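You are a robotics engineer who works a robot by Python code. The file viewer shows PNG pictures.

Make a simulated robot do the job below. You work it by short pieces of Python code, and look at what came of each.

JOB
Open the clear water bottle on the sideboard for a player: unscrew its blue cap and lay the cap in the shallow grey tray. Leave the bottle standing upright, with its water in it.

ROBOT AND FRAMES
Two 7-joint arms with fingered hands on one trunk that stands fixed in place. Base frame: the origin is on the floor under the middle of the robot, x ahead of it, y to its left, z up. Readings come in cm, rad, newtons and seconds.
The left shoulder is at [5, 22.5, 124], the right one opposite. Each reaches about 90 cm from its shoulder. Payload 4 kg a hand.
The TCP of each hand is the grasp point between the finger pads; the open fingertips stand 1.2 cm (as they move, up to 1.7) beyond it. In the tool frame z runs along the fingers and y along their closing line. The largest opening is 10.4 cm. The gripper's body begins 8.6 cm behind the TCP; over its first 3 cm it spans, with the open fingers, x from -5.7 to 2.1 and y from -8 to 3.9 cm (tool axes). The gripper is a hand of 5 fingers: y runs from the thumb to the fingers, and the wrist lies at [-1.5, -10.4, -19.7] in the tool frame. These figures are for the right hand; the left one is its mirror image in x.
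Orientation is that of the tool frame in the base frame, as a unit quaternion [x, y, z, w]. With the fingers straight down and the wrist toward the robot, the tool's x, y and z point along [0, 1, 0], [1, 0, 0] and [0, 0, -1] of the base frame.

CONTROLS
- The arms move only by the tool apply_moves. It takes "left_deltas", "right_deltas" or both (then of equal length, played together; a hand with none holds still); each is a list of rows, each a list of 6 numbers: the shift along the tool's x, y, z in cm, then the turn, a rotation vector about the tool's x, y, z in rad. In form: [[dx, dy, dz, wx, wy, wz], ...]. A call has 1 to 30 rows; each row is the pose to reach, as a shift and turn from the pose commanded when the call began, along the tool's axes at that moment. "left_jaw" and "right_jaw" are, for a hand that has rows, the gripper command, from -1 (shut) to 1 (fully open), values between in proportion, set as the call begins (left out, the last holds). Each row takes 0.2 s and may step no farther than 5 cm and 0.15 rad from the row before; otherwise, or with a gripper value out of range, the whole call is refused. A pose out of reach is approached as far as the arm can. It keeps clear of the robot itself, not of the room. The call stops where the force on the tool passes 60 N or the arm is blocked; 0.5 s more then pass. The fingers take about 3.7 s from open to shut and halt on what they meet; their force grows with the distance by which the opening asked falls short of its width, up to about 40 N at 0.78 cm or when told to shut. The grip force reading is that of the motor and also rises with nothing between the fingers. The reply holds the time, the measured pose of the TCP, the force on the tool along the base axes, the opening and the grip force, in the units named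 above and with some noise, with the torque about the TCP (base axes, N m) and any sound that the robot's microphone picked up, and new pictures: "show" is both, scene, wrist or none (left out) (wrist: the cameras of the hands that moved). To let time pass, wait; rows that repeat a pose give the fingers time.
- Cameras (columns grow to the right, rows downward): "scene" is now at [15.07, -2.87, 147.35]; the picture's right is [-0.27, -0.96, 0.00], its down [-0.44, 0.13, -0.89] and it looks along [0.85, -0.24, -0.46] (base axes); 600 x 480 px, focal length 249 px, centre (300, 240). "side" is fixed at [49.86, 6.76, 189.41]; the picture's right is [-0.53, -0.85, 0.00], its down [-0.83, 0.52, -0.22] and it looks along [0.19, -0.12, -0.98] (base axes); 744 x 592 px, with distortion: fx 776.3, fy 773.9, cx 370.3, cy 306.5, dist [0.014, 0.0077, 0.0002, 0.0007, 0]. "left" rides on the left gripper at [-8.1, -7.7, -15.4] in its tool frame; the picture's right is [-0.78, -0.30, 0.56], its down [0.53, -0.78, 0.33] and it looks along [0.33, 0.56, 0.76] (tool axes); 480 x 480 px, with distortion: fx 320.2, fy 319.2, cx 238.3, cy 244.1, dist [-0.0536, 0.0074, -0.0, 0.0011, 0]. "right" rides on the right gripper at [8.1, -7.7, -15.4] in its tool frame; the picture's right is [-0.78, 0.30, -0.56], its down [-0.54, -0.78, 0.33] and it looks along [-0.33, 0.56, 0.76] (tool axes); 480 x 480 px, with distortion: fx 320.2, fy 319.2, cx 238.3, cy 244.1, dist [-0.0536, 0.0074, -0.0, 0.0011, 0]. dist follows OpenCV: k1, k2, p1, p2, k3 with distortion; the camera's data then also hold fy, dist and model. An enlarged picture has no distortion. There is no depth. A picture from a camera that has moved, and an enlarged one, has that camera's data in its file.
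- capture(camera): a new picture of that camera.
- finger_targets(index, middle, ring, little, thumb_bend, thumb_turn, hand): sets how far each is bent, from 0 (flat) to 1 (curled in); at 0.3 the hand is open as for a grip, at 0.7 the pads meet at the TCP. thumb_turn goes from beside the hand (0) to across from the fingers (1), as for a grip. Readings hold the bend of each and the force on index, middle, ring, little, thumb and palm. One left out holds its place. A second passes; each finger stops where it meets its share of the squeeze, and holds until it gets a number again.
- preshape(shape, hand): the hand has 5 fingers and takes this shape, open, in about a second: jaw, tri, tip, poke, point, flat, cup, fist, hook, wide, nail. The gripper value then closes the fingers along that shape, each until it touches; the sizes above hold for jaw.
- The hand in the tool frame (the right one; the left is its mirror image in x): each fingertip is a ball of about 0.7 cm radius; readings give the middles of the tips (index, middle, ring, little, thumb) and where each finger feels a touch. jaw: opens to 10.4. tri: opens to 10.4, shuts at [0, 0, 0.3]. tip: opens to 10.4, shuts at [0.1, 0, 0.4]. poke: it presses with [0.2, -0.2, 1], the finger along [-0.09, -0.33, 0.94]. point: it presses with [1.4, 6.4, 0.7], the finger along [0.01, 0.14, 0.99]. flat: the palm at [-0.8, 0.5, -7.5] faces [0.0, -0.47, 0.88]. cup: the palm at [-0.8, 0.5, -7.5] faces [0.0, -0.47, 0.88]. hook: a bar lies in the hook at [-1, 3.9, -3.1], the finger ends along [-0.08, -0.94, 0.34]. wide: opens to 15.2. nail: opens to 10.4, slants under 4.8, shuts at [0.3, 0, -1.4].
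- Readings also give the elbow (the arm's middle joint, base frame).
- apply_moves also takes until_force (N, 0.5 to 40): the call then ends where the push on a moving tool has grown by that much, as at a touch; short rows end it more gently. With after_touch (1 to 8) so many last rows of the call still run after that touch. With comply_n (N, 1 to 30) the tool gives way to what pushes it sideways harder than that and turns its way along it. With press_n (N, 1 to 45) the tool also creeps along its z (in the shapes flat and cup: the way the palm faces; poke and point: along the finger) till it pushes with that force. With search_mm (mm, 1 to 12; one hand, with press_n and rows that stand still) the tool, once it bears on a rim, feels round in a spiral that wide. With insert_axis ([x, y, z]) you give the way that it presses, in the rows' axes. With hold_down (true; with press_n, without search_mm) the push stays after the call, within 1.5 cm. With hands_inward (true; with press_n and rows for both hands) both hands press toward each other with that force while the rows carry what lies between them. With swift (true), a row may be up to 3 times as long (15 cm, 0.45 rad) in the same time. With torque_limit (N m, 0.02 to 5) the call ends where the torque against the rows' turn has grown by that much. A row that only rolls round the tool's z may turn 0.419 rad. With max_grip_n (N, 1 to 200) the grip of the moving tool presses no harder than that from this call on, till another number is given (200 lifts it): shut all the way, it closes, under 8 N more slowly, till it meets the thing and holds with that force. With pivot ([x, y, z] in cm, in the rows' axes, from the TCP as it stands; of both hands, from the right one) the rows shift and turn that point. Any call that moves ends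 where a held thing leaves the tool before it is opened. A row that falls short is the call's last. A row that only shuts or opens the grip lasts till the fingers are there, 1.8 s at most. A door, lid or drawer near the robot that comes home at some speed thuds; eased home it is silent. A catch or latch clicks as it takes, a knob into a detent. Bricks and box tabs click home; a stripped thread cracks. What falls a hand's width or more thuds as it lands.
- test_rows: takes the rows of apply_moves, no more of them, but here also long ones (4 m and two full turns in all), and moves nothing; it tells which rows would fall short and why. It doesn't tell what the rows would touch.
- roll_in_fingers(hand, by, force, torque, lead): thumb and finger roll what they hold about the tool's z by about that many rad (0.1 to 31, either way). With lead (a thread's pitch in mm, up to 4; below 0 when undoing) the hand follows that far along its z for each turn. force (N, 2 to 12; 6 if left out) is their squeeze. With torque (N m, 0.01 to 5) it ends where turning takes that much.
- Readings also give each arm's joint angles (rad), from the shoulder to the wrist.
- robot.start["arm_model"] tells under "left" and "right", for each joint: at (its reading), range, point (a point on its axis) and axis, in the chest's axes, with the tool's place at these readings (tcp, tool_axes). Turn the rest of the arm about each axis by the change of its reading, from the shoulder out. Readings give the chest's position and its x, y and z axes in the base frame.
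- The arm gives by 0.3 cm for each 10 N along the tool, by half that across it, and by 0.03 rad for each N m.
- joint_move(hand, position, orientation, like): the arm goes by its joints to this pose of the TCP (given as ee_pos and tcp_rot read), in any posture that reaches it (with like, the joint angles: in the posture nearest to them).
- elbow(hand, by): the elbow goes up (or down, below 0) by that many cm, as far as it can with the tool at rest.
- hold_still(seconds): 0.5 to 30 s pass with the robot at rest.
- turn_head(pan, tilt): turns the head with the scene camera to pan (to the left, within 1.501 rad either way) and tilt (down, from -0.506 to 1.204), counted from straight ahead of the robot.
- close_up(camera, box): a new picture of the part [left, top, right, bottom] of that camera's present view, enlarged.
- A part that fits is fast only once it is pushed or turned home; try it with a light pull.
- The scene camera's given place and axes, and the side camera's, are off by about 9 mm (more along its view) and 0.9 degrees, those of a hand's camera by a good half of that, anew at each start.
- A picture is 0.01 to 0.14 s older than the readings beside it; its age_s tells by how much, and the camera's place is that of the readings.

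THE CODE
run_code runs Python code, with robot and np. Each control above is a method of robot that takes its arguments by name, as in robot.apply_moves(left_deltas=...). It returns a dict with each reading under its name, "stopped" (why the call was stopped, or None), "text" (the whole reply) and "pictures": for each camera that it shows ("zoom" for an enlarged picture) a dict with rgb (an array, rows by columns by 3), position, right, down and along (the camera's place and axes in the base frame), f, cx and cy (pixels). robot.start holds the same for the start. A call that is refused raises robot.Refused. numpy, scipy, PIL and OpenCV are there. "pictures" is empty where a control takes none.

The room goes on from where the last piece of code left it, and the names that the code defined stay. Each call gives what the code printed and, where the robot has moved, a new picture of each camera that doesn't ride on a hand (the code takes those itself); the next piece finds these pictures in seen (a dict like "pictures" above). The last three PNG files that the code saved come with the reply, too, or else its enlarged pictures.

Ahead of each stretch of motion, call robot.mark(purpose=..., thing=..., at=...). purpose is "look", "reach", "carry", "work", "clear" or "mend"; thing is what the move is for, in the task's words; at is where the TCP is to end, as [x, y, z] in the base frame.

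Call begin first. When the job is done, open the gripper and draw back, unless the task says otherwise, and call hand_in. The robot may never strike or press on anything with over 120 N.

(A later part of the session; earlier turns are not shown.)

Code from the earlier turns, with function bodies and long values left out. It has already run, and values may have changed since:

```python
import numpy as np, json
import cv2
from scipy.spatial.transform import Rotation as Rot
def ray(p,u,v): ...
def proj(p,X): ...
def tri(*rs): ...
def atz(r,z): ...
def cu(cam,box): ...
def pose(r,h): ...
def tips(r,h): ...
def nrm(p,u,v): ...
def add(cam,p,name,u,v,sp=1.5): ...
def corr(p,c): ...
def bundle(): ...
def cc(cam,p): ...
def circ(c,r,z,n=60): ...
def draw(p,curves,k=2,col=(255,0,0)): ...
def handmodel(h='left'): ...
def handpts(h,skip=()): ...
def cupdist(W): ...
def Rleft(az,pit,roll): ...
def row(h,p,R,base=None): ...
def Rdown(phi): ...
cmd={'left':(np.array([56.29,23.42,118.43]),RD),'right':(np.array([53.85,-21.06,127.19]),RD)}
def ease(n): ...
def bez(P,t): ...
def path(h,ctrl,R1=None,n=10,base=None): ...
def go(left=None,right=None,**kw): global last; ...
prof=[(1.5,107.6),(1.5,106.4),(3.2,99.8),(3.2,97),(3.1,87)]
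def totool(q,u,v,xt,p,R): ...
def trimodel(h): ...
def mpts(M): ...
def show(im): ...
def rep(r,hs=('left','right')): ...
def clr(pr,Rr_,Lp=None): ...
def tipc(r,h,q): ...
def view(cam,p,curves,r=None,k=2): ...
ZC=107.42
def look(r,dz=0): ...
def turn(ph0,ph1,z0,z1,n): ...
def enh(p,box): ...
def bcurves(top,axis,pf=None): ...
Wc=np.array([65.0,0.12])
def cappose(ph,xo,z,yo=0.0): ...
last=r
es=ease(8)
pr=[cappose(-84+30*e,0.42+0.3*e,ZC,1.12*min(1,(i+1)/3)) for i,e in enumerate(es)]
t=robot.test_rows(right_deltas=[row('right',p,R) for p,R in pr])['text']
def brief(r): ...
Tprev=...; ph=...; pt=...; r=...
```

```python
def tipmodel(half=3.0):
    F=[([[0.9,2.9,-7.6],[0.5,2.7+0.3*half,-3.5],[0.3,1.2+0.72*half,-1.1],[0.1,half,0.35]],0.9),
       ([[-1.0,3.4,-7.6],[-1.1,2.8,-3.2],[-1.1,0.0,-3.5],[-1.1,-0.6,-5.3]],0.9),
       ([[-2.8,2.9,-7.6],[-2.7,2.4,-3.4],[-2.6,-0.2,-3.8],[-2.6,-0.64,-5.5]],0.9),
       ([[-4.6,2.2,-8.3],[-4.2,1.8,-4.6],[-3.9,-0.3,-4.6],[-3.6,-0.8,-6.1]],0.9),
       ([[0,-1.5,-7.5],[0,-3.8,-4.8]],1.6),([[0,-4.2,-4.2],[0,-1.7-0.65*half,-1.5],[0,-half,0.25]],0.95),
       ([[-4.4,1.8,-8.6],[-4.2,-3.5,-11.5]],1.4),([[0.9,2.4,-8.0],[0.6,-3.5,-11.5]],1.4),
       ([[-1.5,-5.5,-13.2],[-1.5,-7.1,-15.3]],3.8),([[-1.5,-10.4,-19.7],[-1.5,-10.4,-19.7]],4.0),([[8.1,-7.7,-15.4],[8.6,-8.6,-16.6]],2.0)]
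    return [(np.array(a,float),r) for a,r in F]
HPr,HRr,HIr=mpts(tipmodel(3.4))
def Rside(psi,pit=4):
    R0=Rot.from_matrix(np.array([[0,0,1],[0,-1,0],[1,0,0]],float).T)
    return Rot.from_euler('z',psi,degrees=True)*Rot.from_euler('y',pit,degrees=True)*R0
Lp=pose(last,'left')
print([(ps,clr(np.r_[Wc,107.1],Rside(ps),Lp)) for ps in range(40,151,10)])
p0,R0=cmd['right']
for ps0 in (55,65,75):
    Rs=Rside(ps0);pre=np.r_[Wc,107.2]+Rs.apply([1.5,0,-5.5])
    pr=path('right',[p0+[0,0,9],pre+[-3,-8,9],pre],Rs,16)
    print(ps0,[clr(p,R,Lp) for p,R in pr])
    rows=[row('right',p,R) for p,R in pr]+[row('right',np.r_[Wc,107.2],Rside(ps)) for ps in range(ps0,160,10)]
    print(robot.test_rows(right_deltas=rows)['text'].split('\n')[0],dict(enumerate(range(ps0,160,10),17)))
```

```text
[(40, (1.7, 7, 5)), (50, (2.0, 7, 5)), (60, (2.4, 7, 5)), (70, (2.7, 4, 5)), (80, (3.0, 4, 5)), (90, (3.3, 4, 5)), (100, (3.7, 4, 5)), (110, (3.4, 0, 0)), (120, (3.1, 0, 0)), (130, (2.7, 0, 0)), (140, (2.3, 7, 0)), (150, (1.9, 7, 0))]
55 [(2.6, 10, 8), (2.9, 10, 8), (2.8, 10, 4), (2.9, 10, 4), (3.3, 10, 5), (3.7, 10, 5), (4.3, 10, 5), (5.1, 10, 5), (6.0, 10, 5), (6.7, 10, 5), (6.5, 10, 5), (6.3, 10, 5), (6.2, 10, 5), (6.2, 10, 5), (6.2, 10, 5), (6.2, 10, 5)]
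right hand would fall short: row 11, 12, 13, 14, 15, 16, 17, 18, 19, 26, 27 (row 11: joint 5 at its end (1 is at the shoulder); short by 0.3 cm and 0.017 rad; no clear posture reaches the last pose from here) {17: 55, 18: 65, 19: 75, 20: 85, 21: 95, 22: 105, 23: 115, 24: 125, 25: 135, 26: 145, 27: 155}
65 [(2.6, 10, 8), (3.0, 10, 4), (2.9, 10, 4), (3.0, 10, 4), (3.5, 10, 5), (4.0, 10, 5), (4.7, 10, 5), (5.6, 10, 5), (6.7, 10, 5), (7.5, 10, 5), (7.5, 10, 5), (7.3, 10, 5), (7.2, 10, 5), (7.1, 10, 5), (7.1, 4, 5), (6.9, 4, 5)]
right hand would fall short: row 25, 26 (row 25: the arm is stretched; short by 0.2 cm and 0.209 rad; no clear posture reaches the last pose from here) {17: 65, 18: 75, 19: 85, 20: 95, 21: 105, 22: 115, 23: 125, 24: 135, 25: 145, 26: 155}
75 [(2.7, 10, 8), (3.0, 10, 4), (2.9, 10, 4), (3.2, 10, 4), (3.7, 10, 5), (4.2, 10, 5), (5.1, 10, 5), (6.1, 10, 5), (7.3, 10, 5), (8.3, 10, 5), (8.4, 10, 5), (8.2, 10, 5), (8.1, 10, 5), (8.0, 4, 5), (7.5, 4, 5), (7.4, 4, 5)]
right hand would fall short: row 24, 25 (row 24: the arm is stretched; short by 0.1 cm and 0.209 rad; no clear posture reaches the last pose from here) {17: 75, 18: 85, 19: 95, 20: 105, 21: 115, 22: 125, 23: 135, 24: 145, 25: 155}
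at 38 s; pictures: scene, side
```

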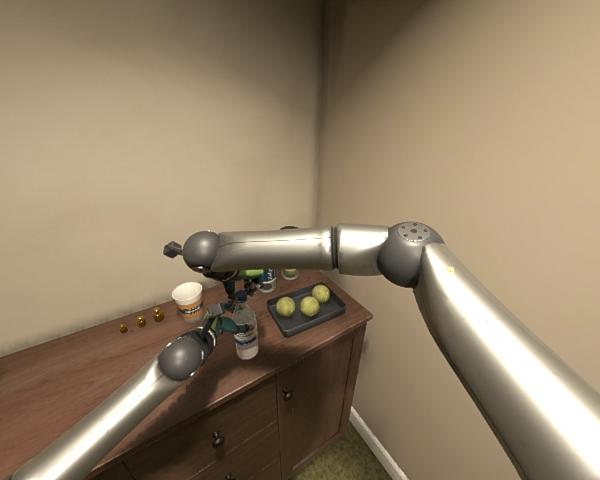

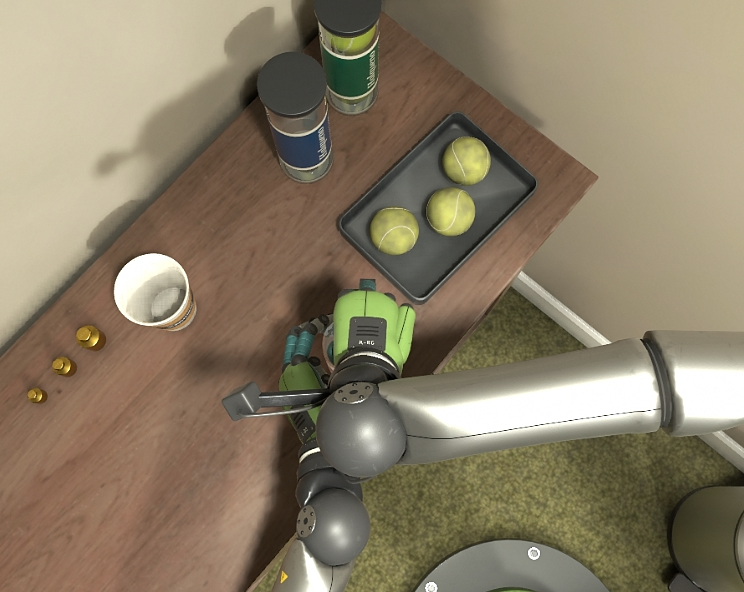

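```python
PS0=66;Rs=Rside(PS0);pre=np.r_[Wc,107.2]+Rs.apply([1.2,0,-5.5])
robot.mark(purpose='mend',thing='blue cap',at=[65.0,0.0,107.1])
r=robot.finger_targets(index=0.44,middle=0.44,thumb_bend=0.58,hand='right');last=r;brief(r)
if max(r['right_finger forces'])<1:
    p0,R0=cmd['right']
    pr=path('right',[p0+[0,0,8],pre+[-2,-6,8],pre],Rs,17)
    def bclr(p,R):
        Wp=p+R.apply(HPr);rr=np.hypot(*(Wp[:,:2]-Wc).T)-np.interp(Wp[:,2],[99.8,105.3,108],[3.2,1.65,1.6]);zz=Wp[:,2]-107.8
        return round(float((np.where(zz>0,np.hypot(np.maximum(rr,0),zz),rr)-HRr).min()),1)
    print([bclr(p,R) for p,R in pr])
    t=robot.test_rows(right_deltas=[row('right',p,R) for p,R in pr])['text'];print(t)
    if t.startswith('every'):
        r=go(right=pr);brief(r)
        if not r['stopped']:
            r=robot.preshape(shape='tip',hand='right');last=r;rep(r,['right'])
        bc=[circ(Wc,r_,z) for r_,z in prof[:2]]
        RP=robot.capture(camera='right')['pictures']['right'];LP=robot.capture(camera='left')['pictures']['left']
        show(np.hstack([view('left',LP,bc,r),view('right',RP,bc,r)]))
        S1=cu('side',[290,280,450,410]);show(view('side',S1,bc,r))
```

```text
t 39.4 None 
 R [63.38, -0.0, 107.42] F [-0.3, -0.4, -0.2] T [-0.02, -0.01, 0.01] ff [0.0, 0.0, 0.0, 0.0, 0.1, 0.1] g 0.0 w 5.15 
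   tips [[0.59, 4.13, 0.39], [-1.1, 4.16, 0.39], [-0.05, -2.49, 0.31]] touch None 
 L [65.04, -0.1, 98.86] F [0.2, 0.6, 11.1] T [-0.09, 0.17, 0.0] ff [18.7, 20.0, 0.0, 0.0, 36.4, 0.0] tips [[-0.89, 3.25, 0.41], [0.73, 3.25, 0.38], [0.01, -3.38, 0.25]] []
[-0.1, -0.1, 0.0, 0.7, 1.8, 3.1, 4.3, 5.5, 6.6, 7.3, 7.0, 6.1, 5.2, 4.5, 4.1, 3.8, 3.7]
every row is in reach
right fingertips at the last pose, as now bent (base frame): [[66.7, -6.1, 109.2], [66.6, -6.2, 107.5], [59.8, -9.8, 106.5], [59.4, -10.4, 105.4], [60.6, -3.5, 108.5]]
t 43.5 None 
 R [62.77, -4.86, 108.65] F [-0.2, -0.1, 0.3] T [0.03, 0.01, 0.0] ff [0.0, 0.0, 0.0, 0.1, 0.0, 0.0] g 0.1 w 5.15 
   tips [[0.59, 4.13, 0.39], [-1.1, 4.16, 0.39], [-0.05, -2.49, 0.31]] touch None 
 L [65.03, -0.1, 98.85] F [0.3, 0.4, 11.8] T [-0.12, 0.15, 0.0] ff [18.6, 19.8, 0.1, 0.0, 36.7, 0.0] tips [[-0.89, 3.25, 0.41], [0.73, 3.25, 0.38], [0.01, -3.38, 0.25]] ["right joints allow a turn about the tool's z of: [4.887, -2.443]"]
t 44.4 stopped None
right pos [ 62.76  -4.84 108.66] err [-0.04 -0.02 -0.12] rot err deg [ 0.03  0.07 -0.38]
   right_contact_force [-0.2, -0.2, -0.3]
   right_torque [-0.01, -0.01, 0.01]
   right_gripper_width 9.79
   right_grasp_force 0.1
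   right_bend [0.31, 0.9, 0.95, 0.97, 0.34, 0.98]
   right_finger forces [0.0, 0.0, 0.1, 0.0, 0.0, 0.0]
   right_fingertips [[0.09, 5.75, 0.32], [-0.89, -0.29, -4.17], [-2.56, -0.71, -5.59], [-3.59, -0.76, -6.21], [-0.04, -5.87, 0.19]]
   right_joint angles [0.457, 0.454, -0.539, 1.887, -2.848, 0.524, -1.271]
   right_elbow [20.66, -37.04, 96.01]
[]
at 45 s; pictures: scene, side, v039.png, v040.png
```

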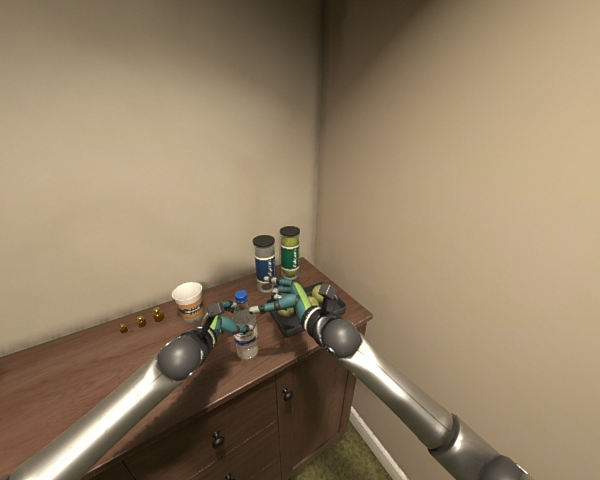

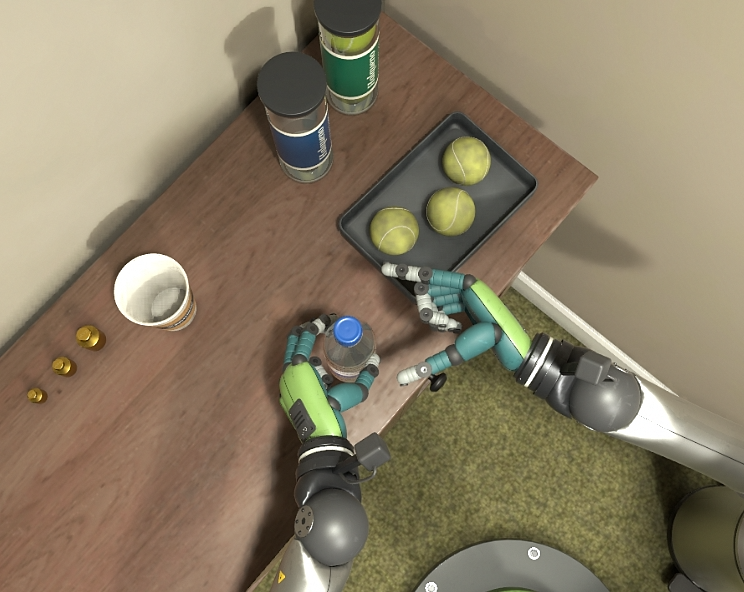

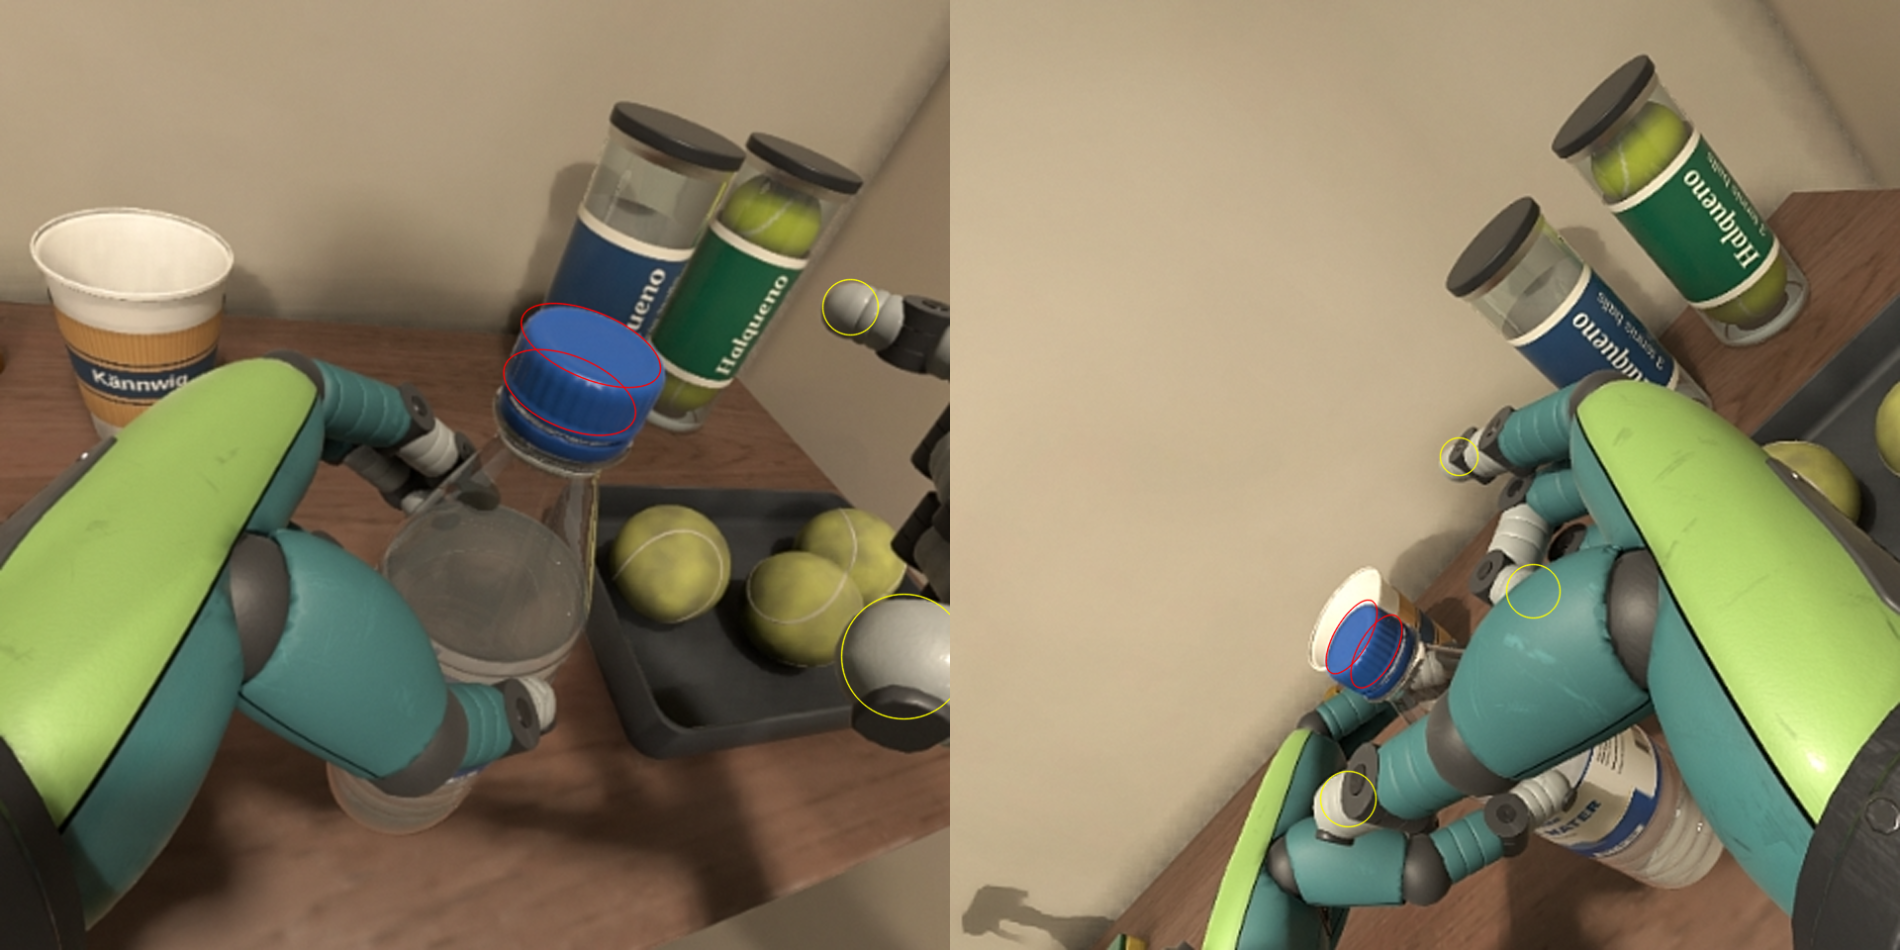

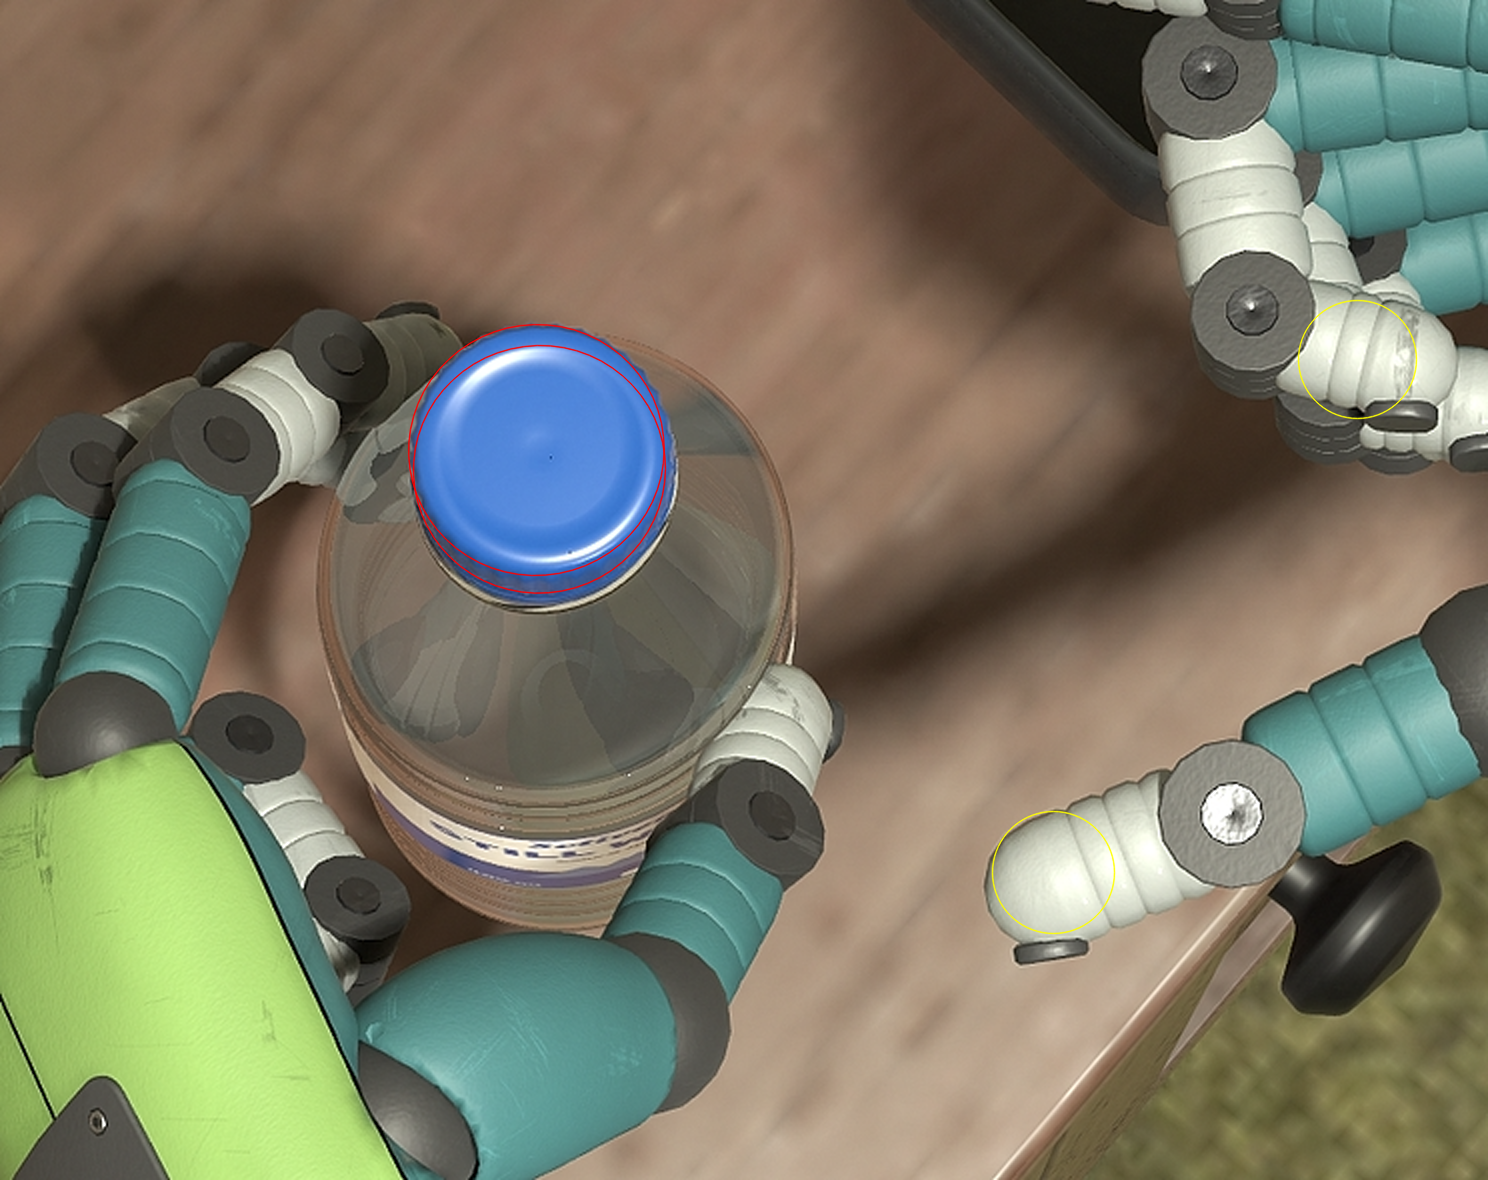

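```python
Wc=np.array([64.98,0.08]);ZS=107.13
def sidepose(psi,z=ZS,zo=0.22,yo=0.0):
    R=Rside(psi);return (np.r_[Wc,z]-R.apply([0,yo,zo]),R)
PS0=67
pt,Rt=sidepose(PS0)
pr=path('right',[pt+Rt.apply([0,0,-2]),pt],Rt,8)
t=robot.test_rows(right_deltas=[row('right',p,R) for p,R in pr])['text'];print(t)
if t.startswith('every'):
    r=go(right=pr,right_jaw=-0.15);rep(r,['right'])
    def look2(r,dz=0):
        bc=[circ(Wc,r_,z+dz) for r_,z in prof[:2]]
        E1=cu('right',[160,220,300,380]);E2=cu('side',[300,285,420,380]);E3=cu('left',[180,80,420,320]);E4=cu('scene',[215,275,275,323])
        show(np.hstack([view('right',E1,bc,r),view('left',E3,bc,r)]))
        show(np.hstack([cv2.resize(view('side',E2,bc,r),(950,760),interpolation=cv2.INTER_AREA),cv2.resize(view('scene',E4,[],None),(950,760),interpolation=cv2.INTER_AREA)]))
        return E1,E2,E3,E4
    E6_=look2(r)
```

```text
every row is in reach
right fingertips at the last pose, as now bent (base frame): [[70.3, -2.1, 107.0], [62.7, -4.4, 106.4], [62.0, -5.1, 104.9], [61.6, -5.7, 103.7], [59.4, 2.3, 107.0]]
t 49.4 stopped None
right pos [ 64.82  -0.17 106.86] err [-0.07 -0.05 -0.29] rot err deg [-0.09  0.02 -0.2 ]
   right_contact_force [-0.4, 0.2, -0.6]
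   right_torque [0.02, 0.0, 0.02]
   right_gripper_width 4.18
   right_grasp_force 0.0
   right_bend [0.53, 0.93, 0.95, 0.97, 0.53, 1.0]
   right_finger forces [0.1, 0.0, 0.0, 0.0, 0.0, 0.1]
   right_fingertips [[-0.03, 2.89, 0.35], [-0.91, -0.32, -4.65], [-2.56, -0.71, -5.59], [-3.59, -0.76, -6.21], [0.04, -3.06, 0.29]]
   right_joint angles [0.433, 0.206, -0.443, 1.754, -2.761, 0.529, -1.595]
   right_elbow [21.41, -28.67, 93.57]
["right joints allow a turn about the tool's z of: [4.014, -2.443]"]
at 49 s; pictures: scene, side, v041.png, v042.png
```

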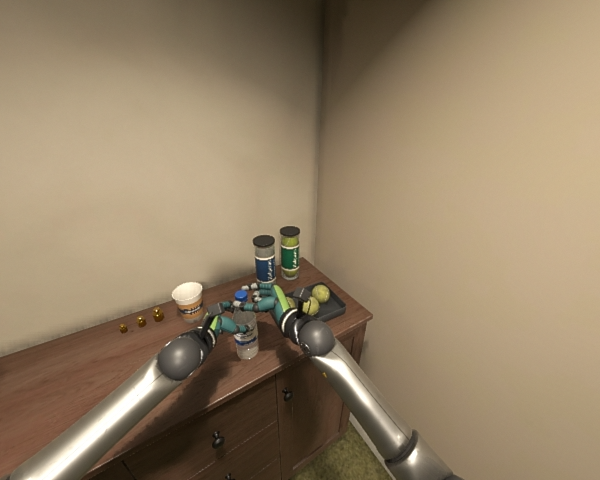

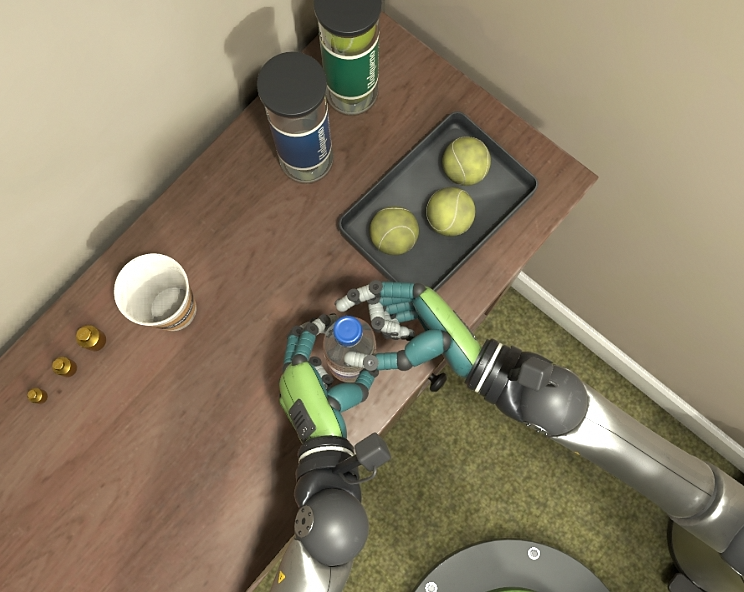

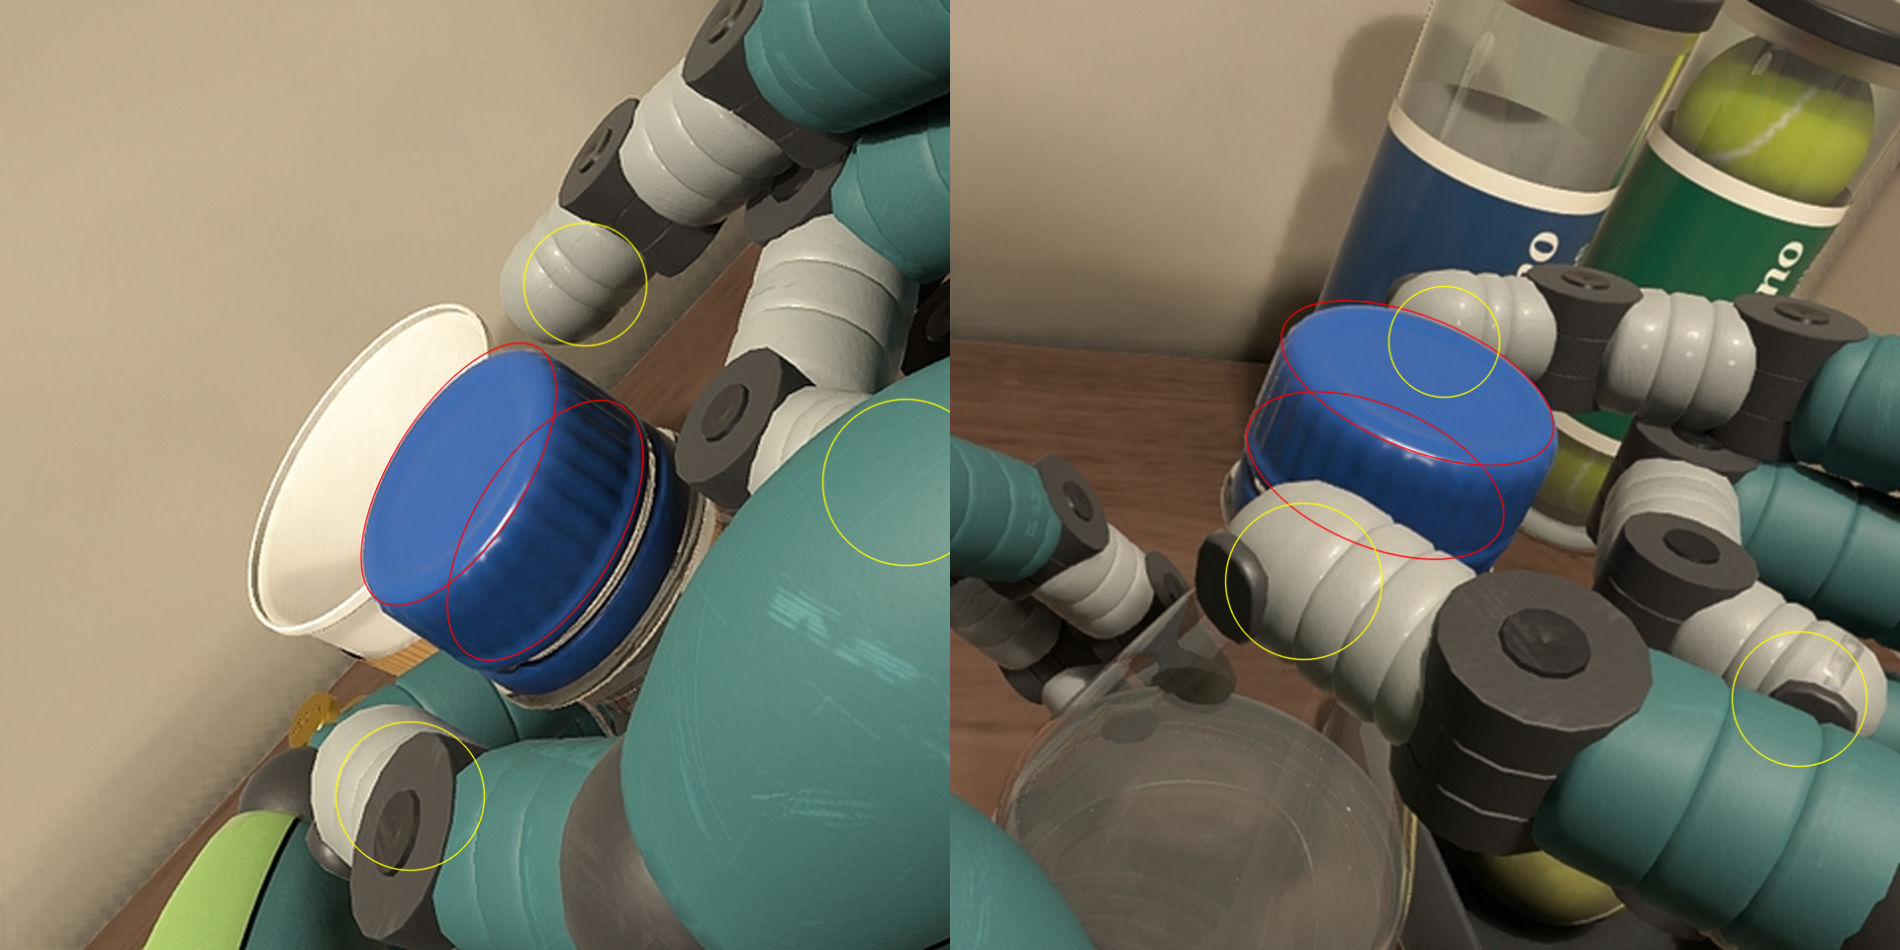

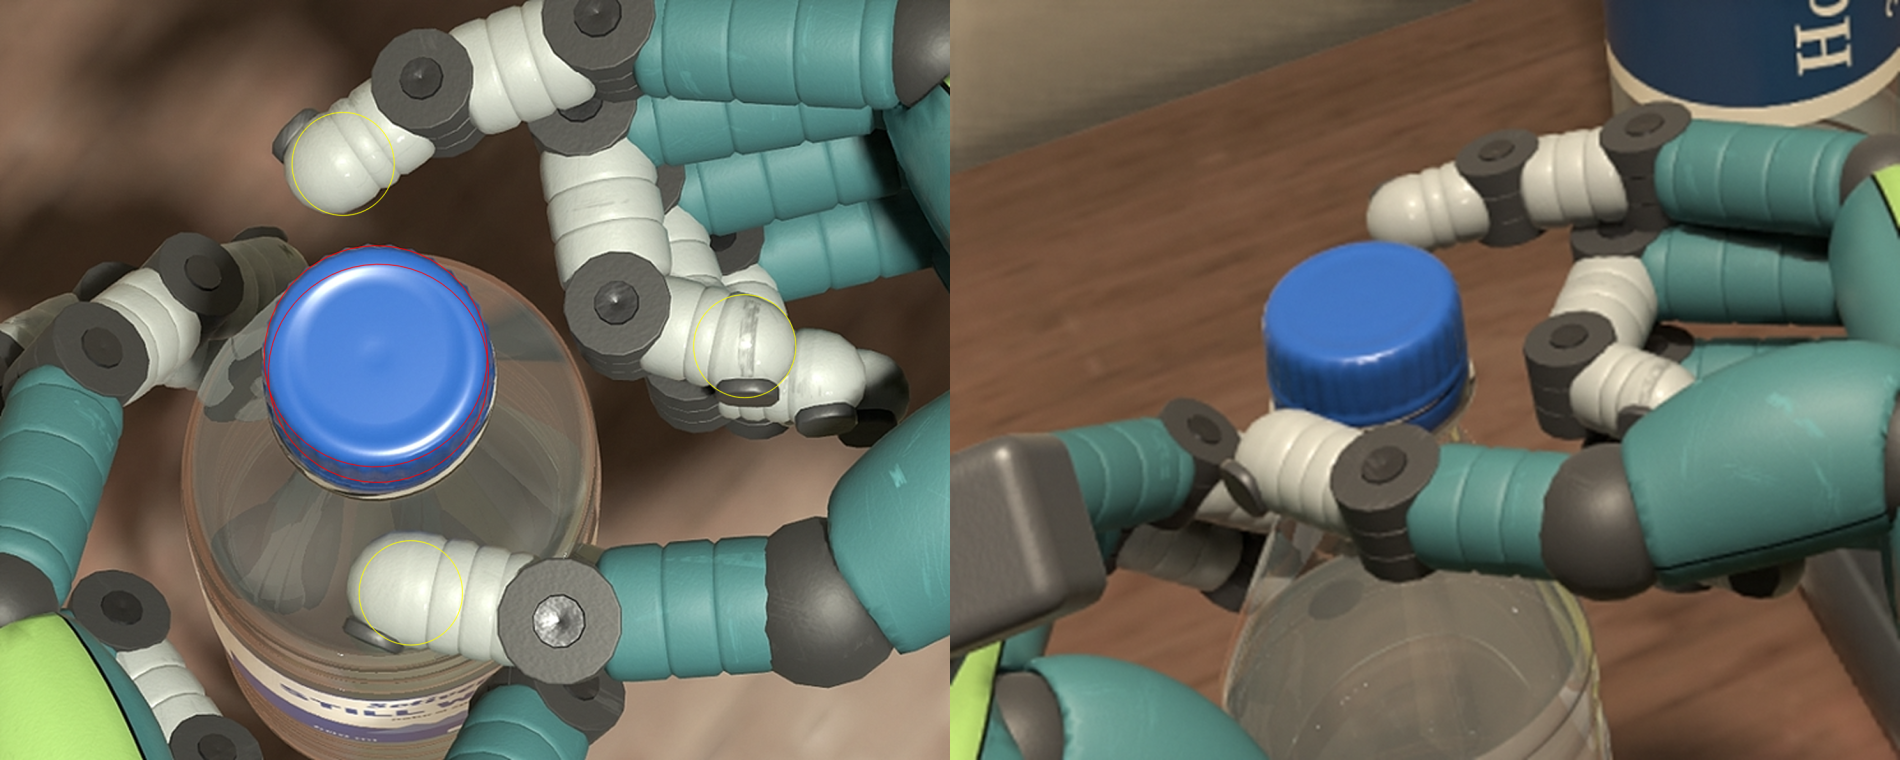

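```python
r=go(right=[cmd['right']],right_jaw=-1,max_grip_n=200);brief(r)
E7_=look2(r)
```

```text
t 50.9 None 
 R [64.73, -0.02, 107.02] F [-3.2, 1.6, 0.3] T [0.0, 0.0, 0.08] ff [30.1, 0.0, 0.0, 0.1, 33.6, 0.1] g 40.1 w 2.43 
   tips [[-0.03, 2.35, 0.39], [-0.92, -0.32, -5.35], [-0.08, -1.59, 0.13]] touch [[0.11, 1.91, 0.37], None, None, None, [0.02, -1.19, 0.15]] 
 L [65.09, -0.15, 98.85] F [3.1, -2.1, 11.3] T [-0.01, 0.13, -0.04] ff [20.0, 19.3, 0.0, 0.0, 35.3, 0.0] tips [[-0.89, 3.25, 0.41], [0.73, 3.25, 0.38], [-0.12, -3.33, 0.41]] ["right joints allow a turn about the tool's z of: [4.014, -2.443]"]
at 51 s; pictures: scene, side, v043.png, v044.png
```

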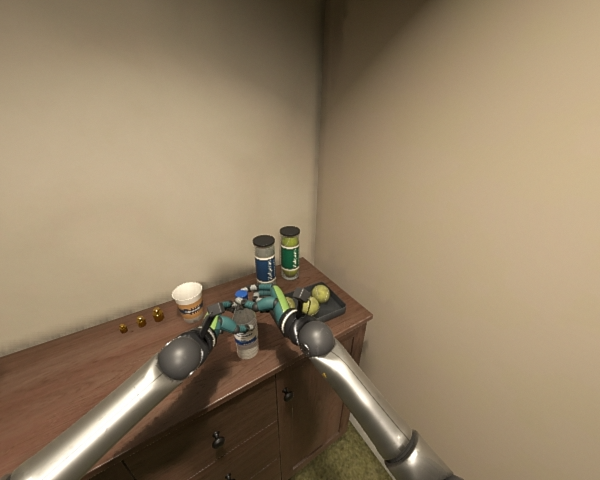

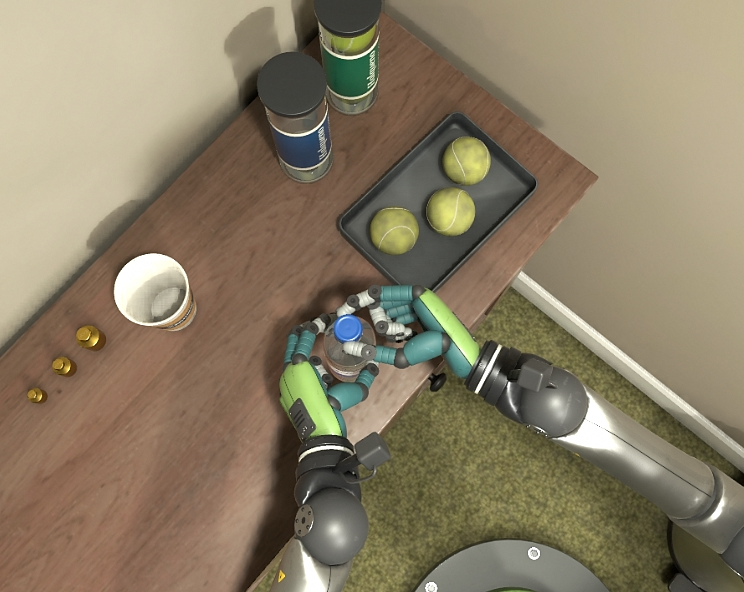

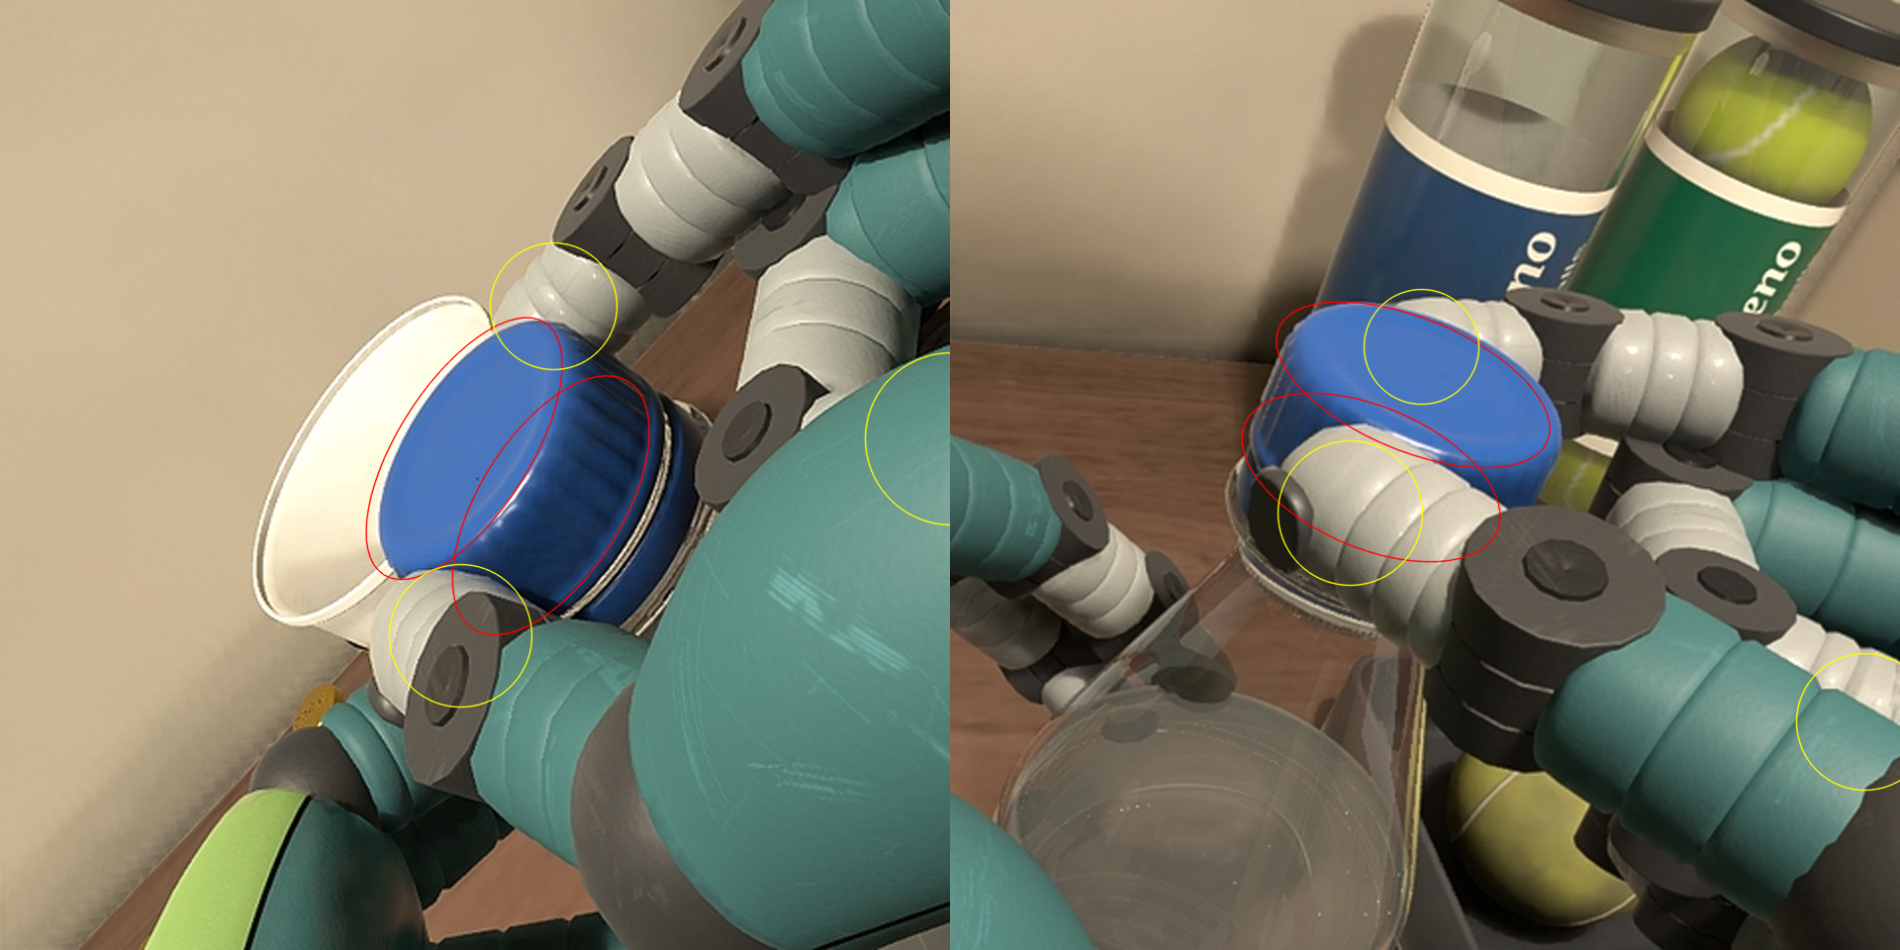

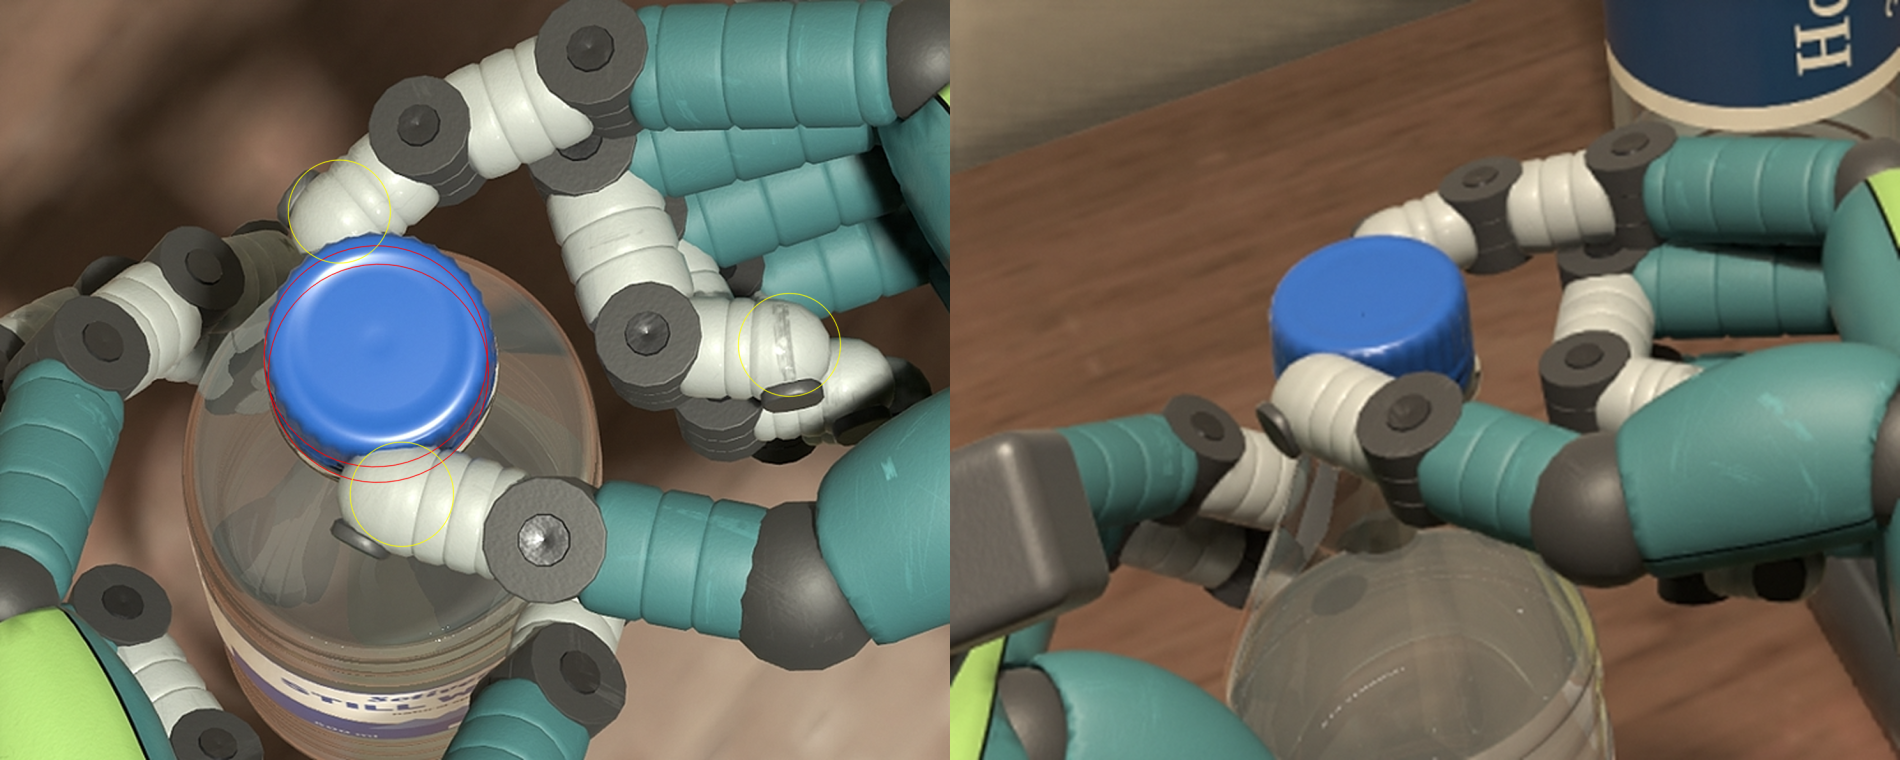

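```python
robot.mark(purpose='work',thing='blue cap',at=sidepose(100,yo=0.4)[0].tolist())
es=ease(6)
pr=[sidepose(PS0+20*e,ZS,0.24,0.4*min(1,(i+1)/3)) for i,e in enumerate(es)]
r=go(right=pr);brief(r);print(r['right_elbow'],r['right_joint angles'])
E8_=look2(r)
```

```text
t 52.5 None 
 R [64.74, -0.07, 107.09] F [-1.3, 4.6, 1.4] T [-0.04, -0.04, -0.24] ff [26.7, 0.1, 0.1, 0.0, 31.9, 0.1] g 40.5 w 2.66 
   tips [[-0.11, 2.33, 0.26], [-0.89, -0.19, -5.78], [0.0, -1.36, 0.14]] touch [[-0.08, 1.99, 0.18], None, None, None, [0.0, -0.92, -0.01]] 
 L [64.98, -0.24, 98.91] F [2.1, -5.4, 10.0] T [0.01, -0.04, 0.25] ff [19.5, 18.2, 0.0, 0.0, 36.7, 0.1] tips [[-0.89, 3.25, 0.41], [0.73, 3.25, 0.38], [-0.24, -3.33, 0.28]] ["right joints allow a turn about the tool's z of: [0.0, 0.0]"]
[28.03, -40.89, 104.93] [0.836, 0.593, -0.984, 1.567, -1.59, 0.182, -2.183]
at 53 s; pictures: scene, side, v045.png, v046.png
```

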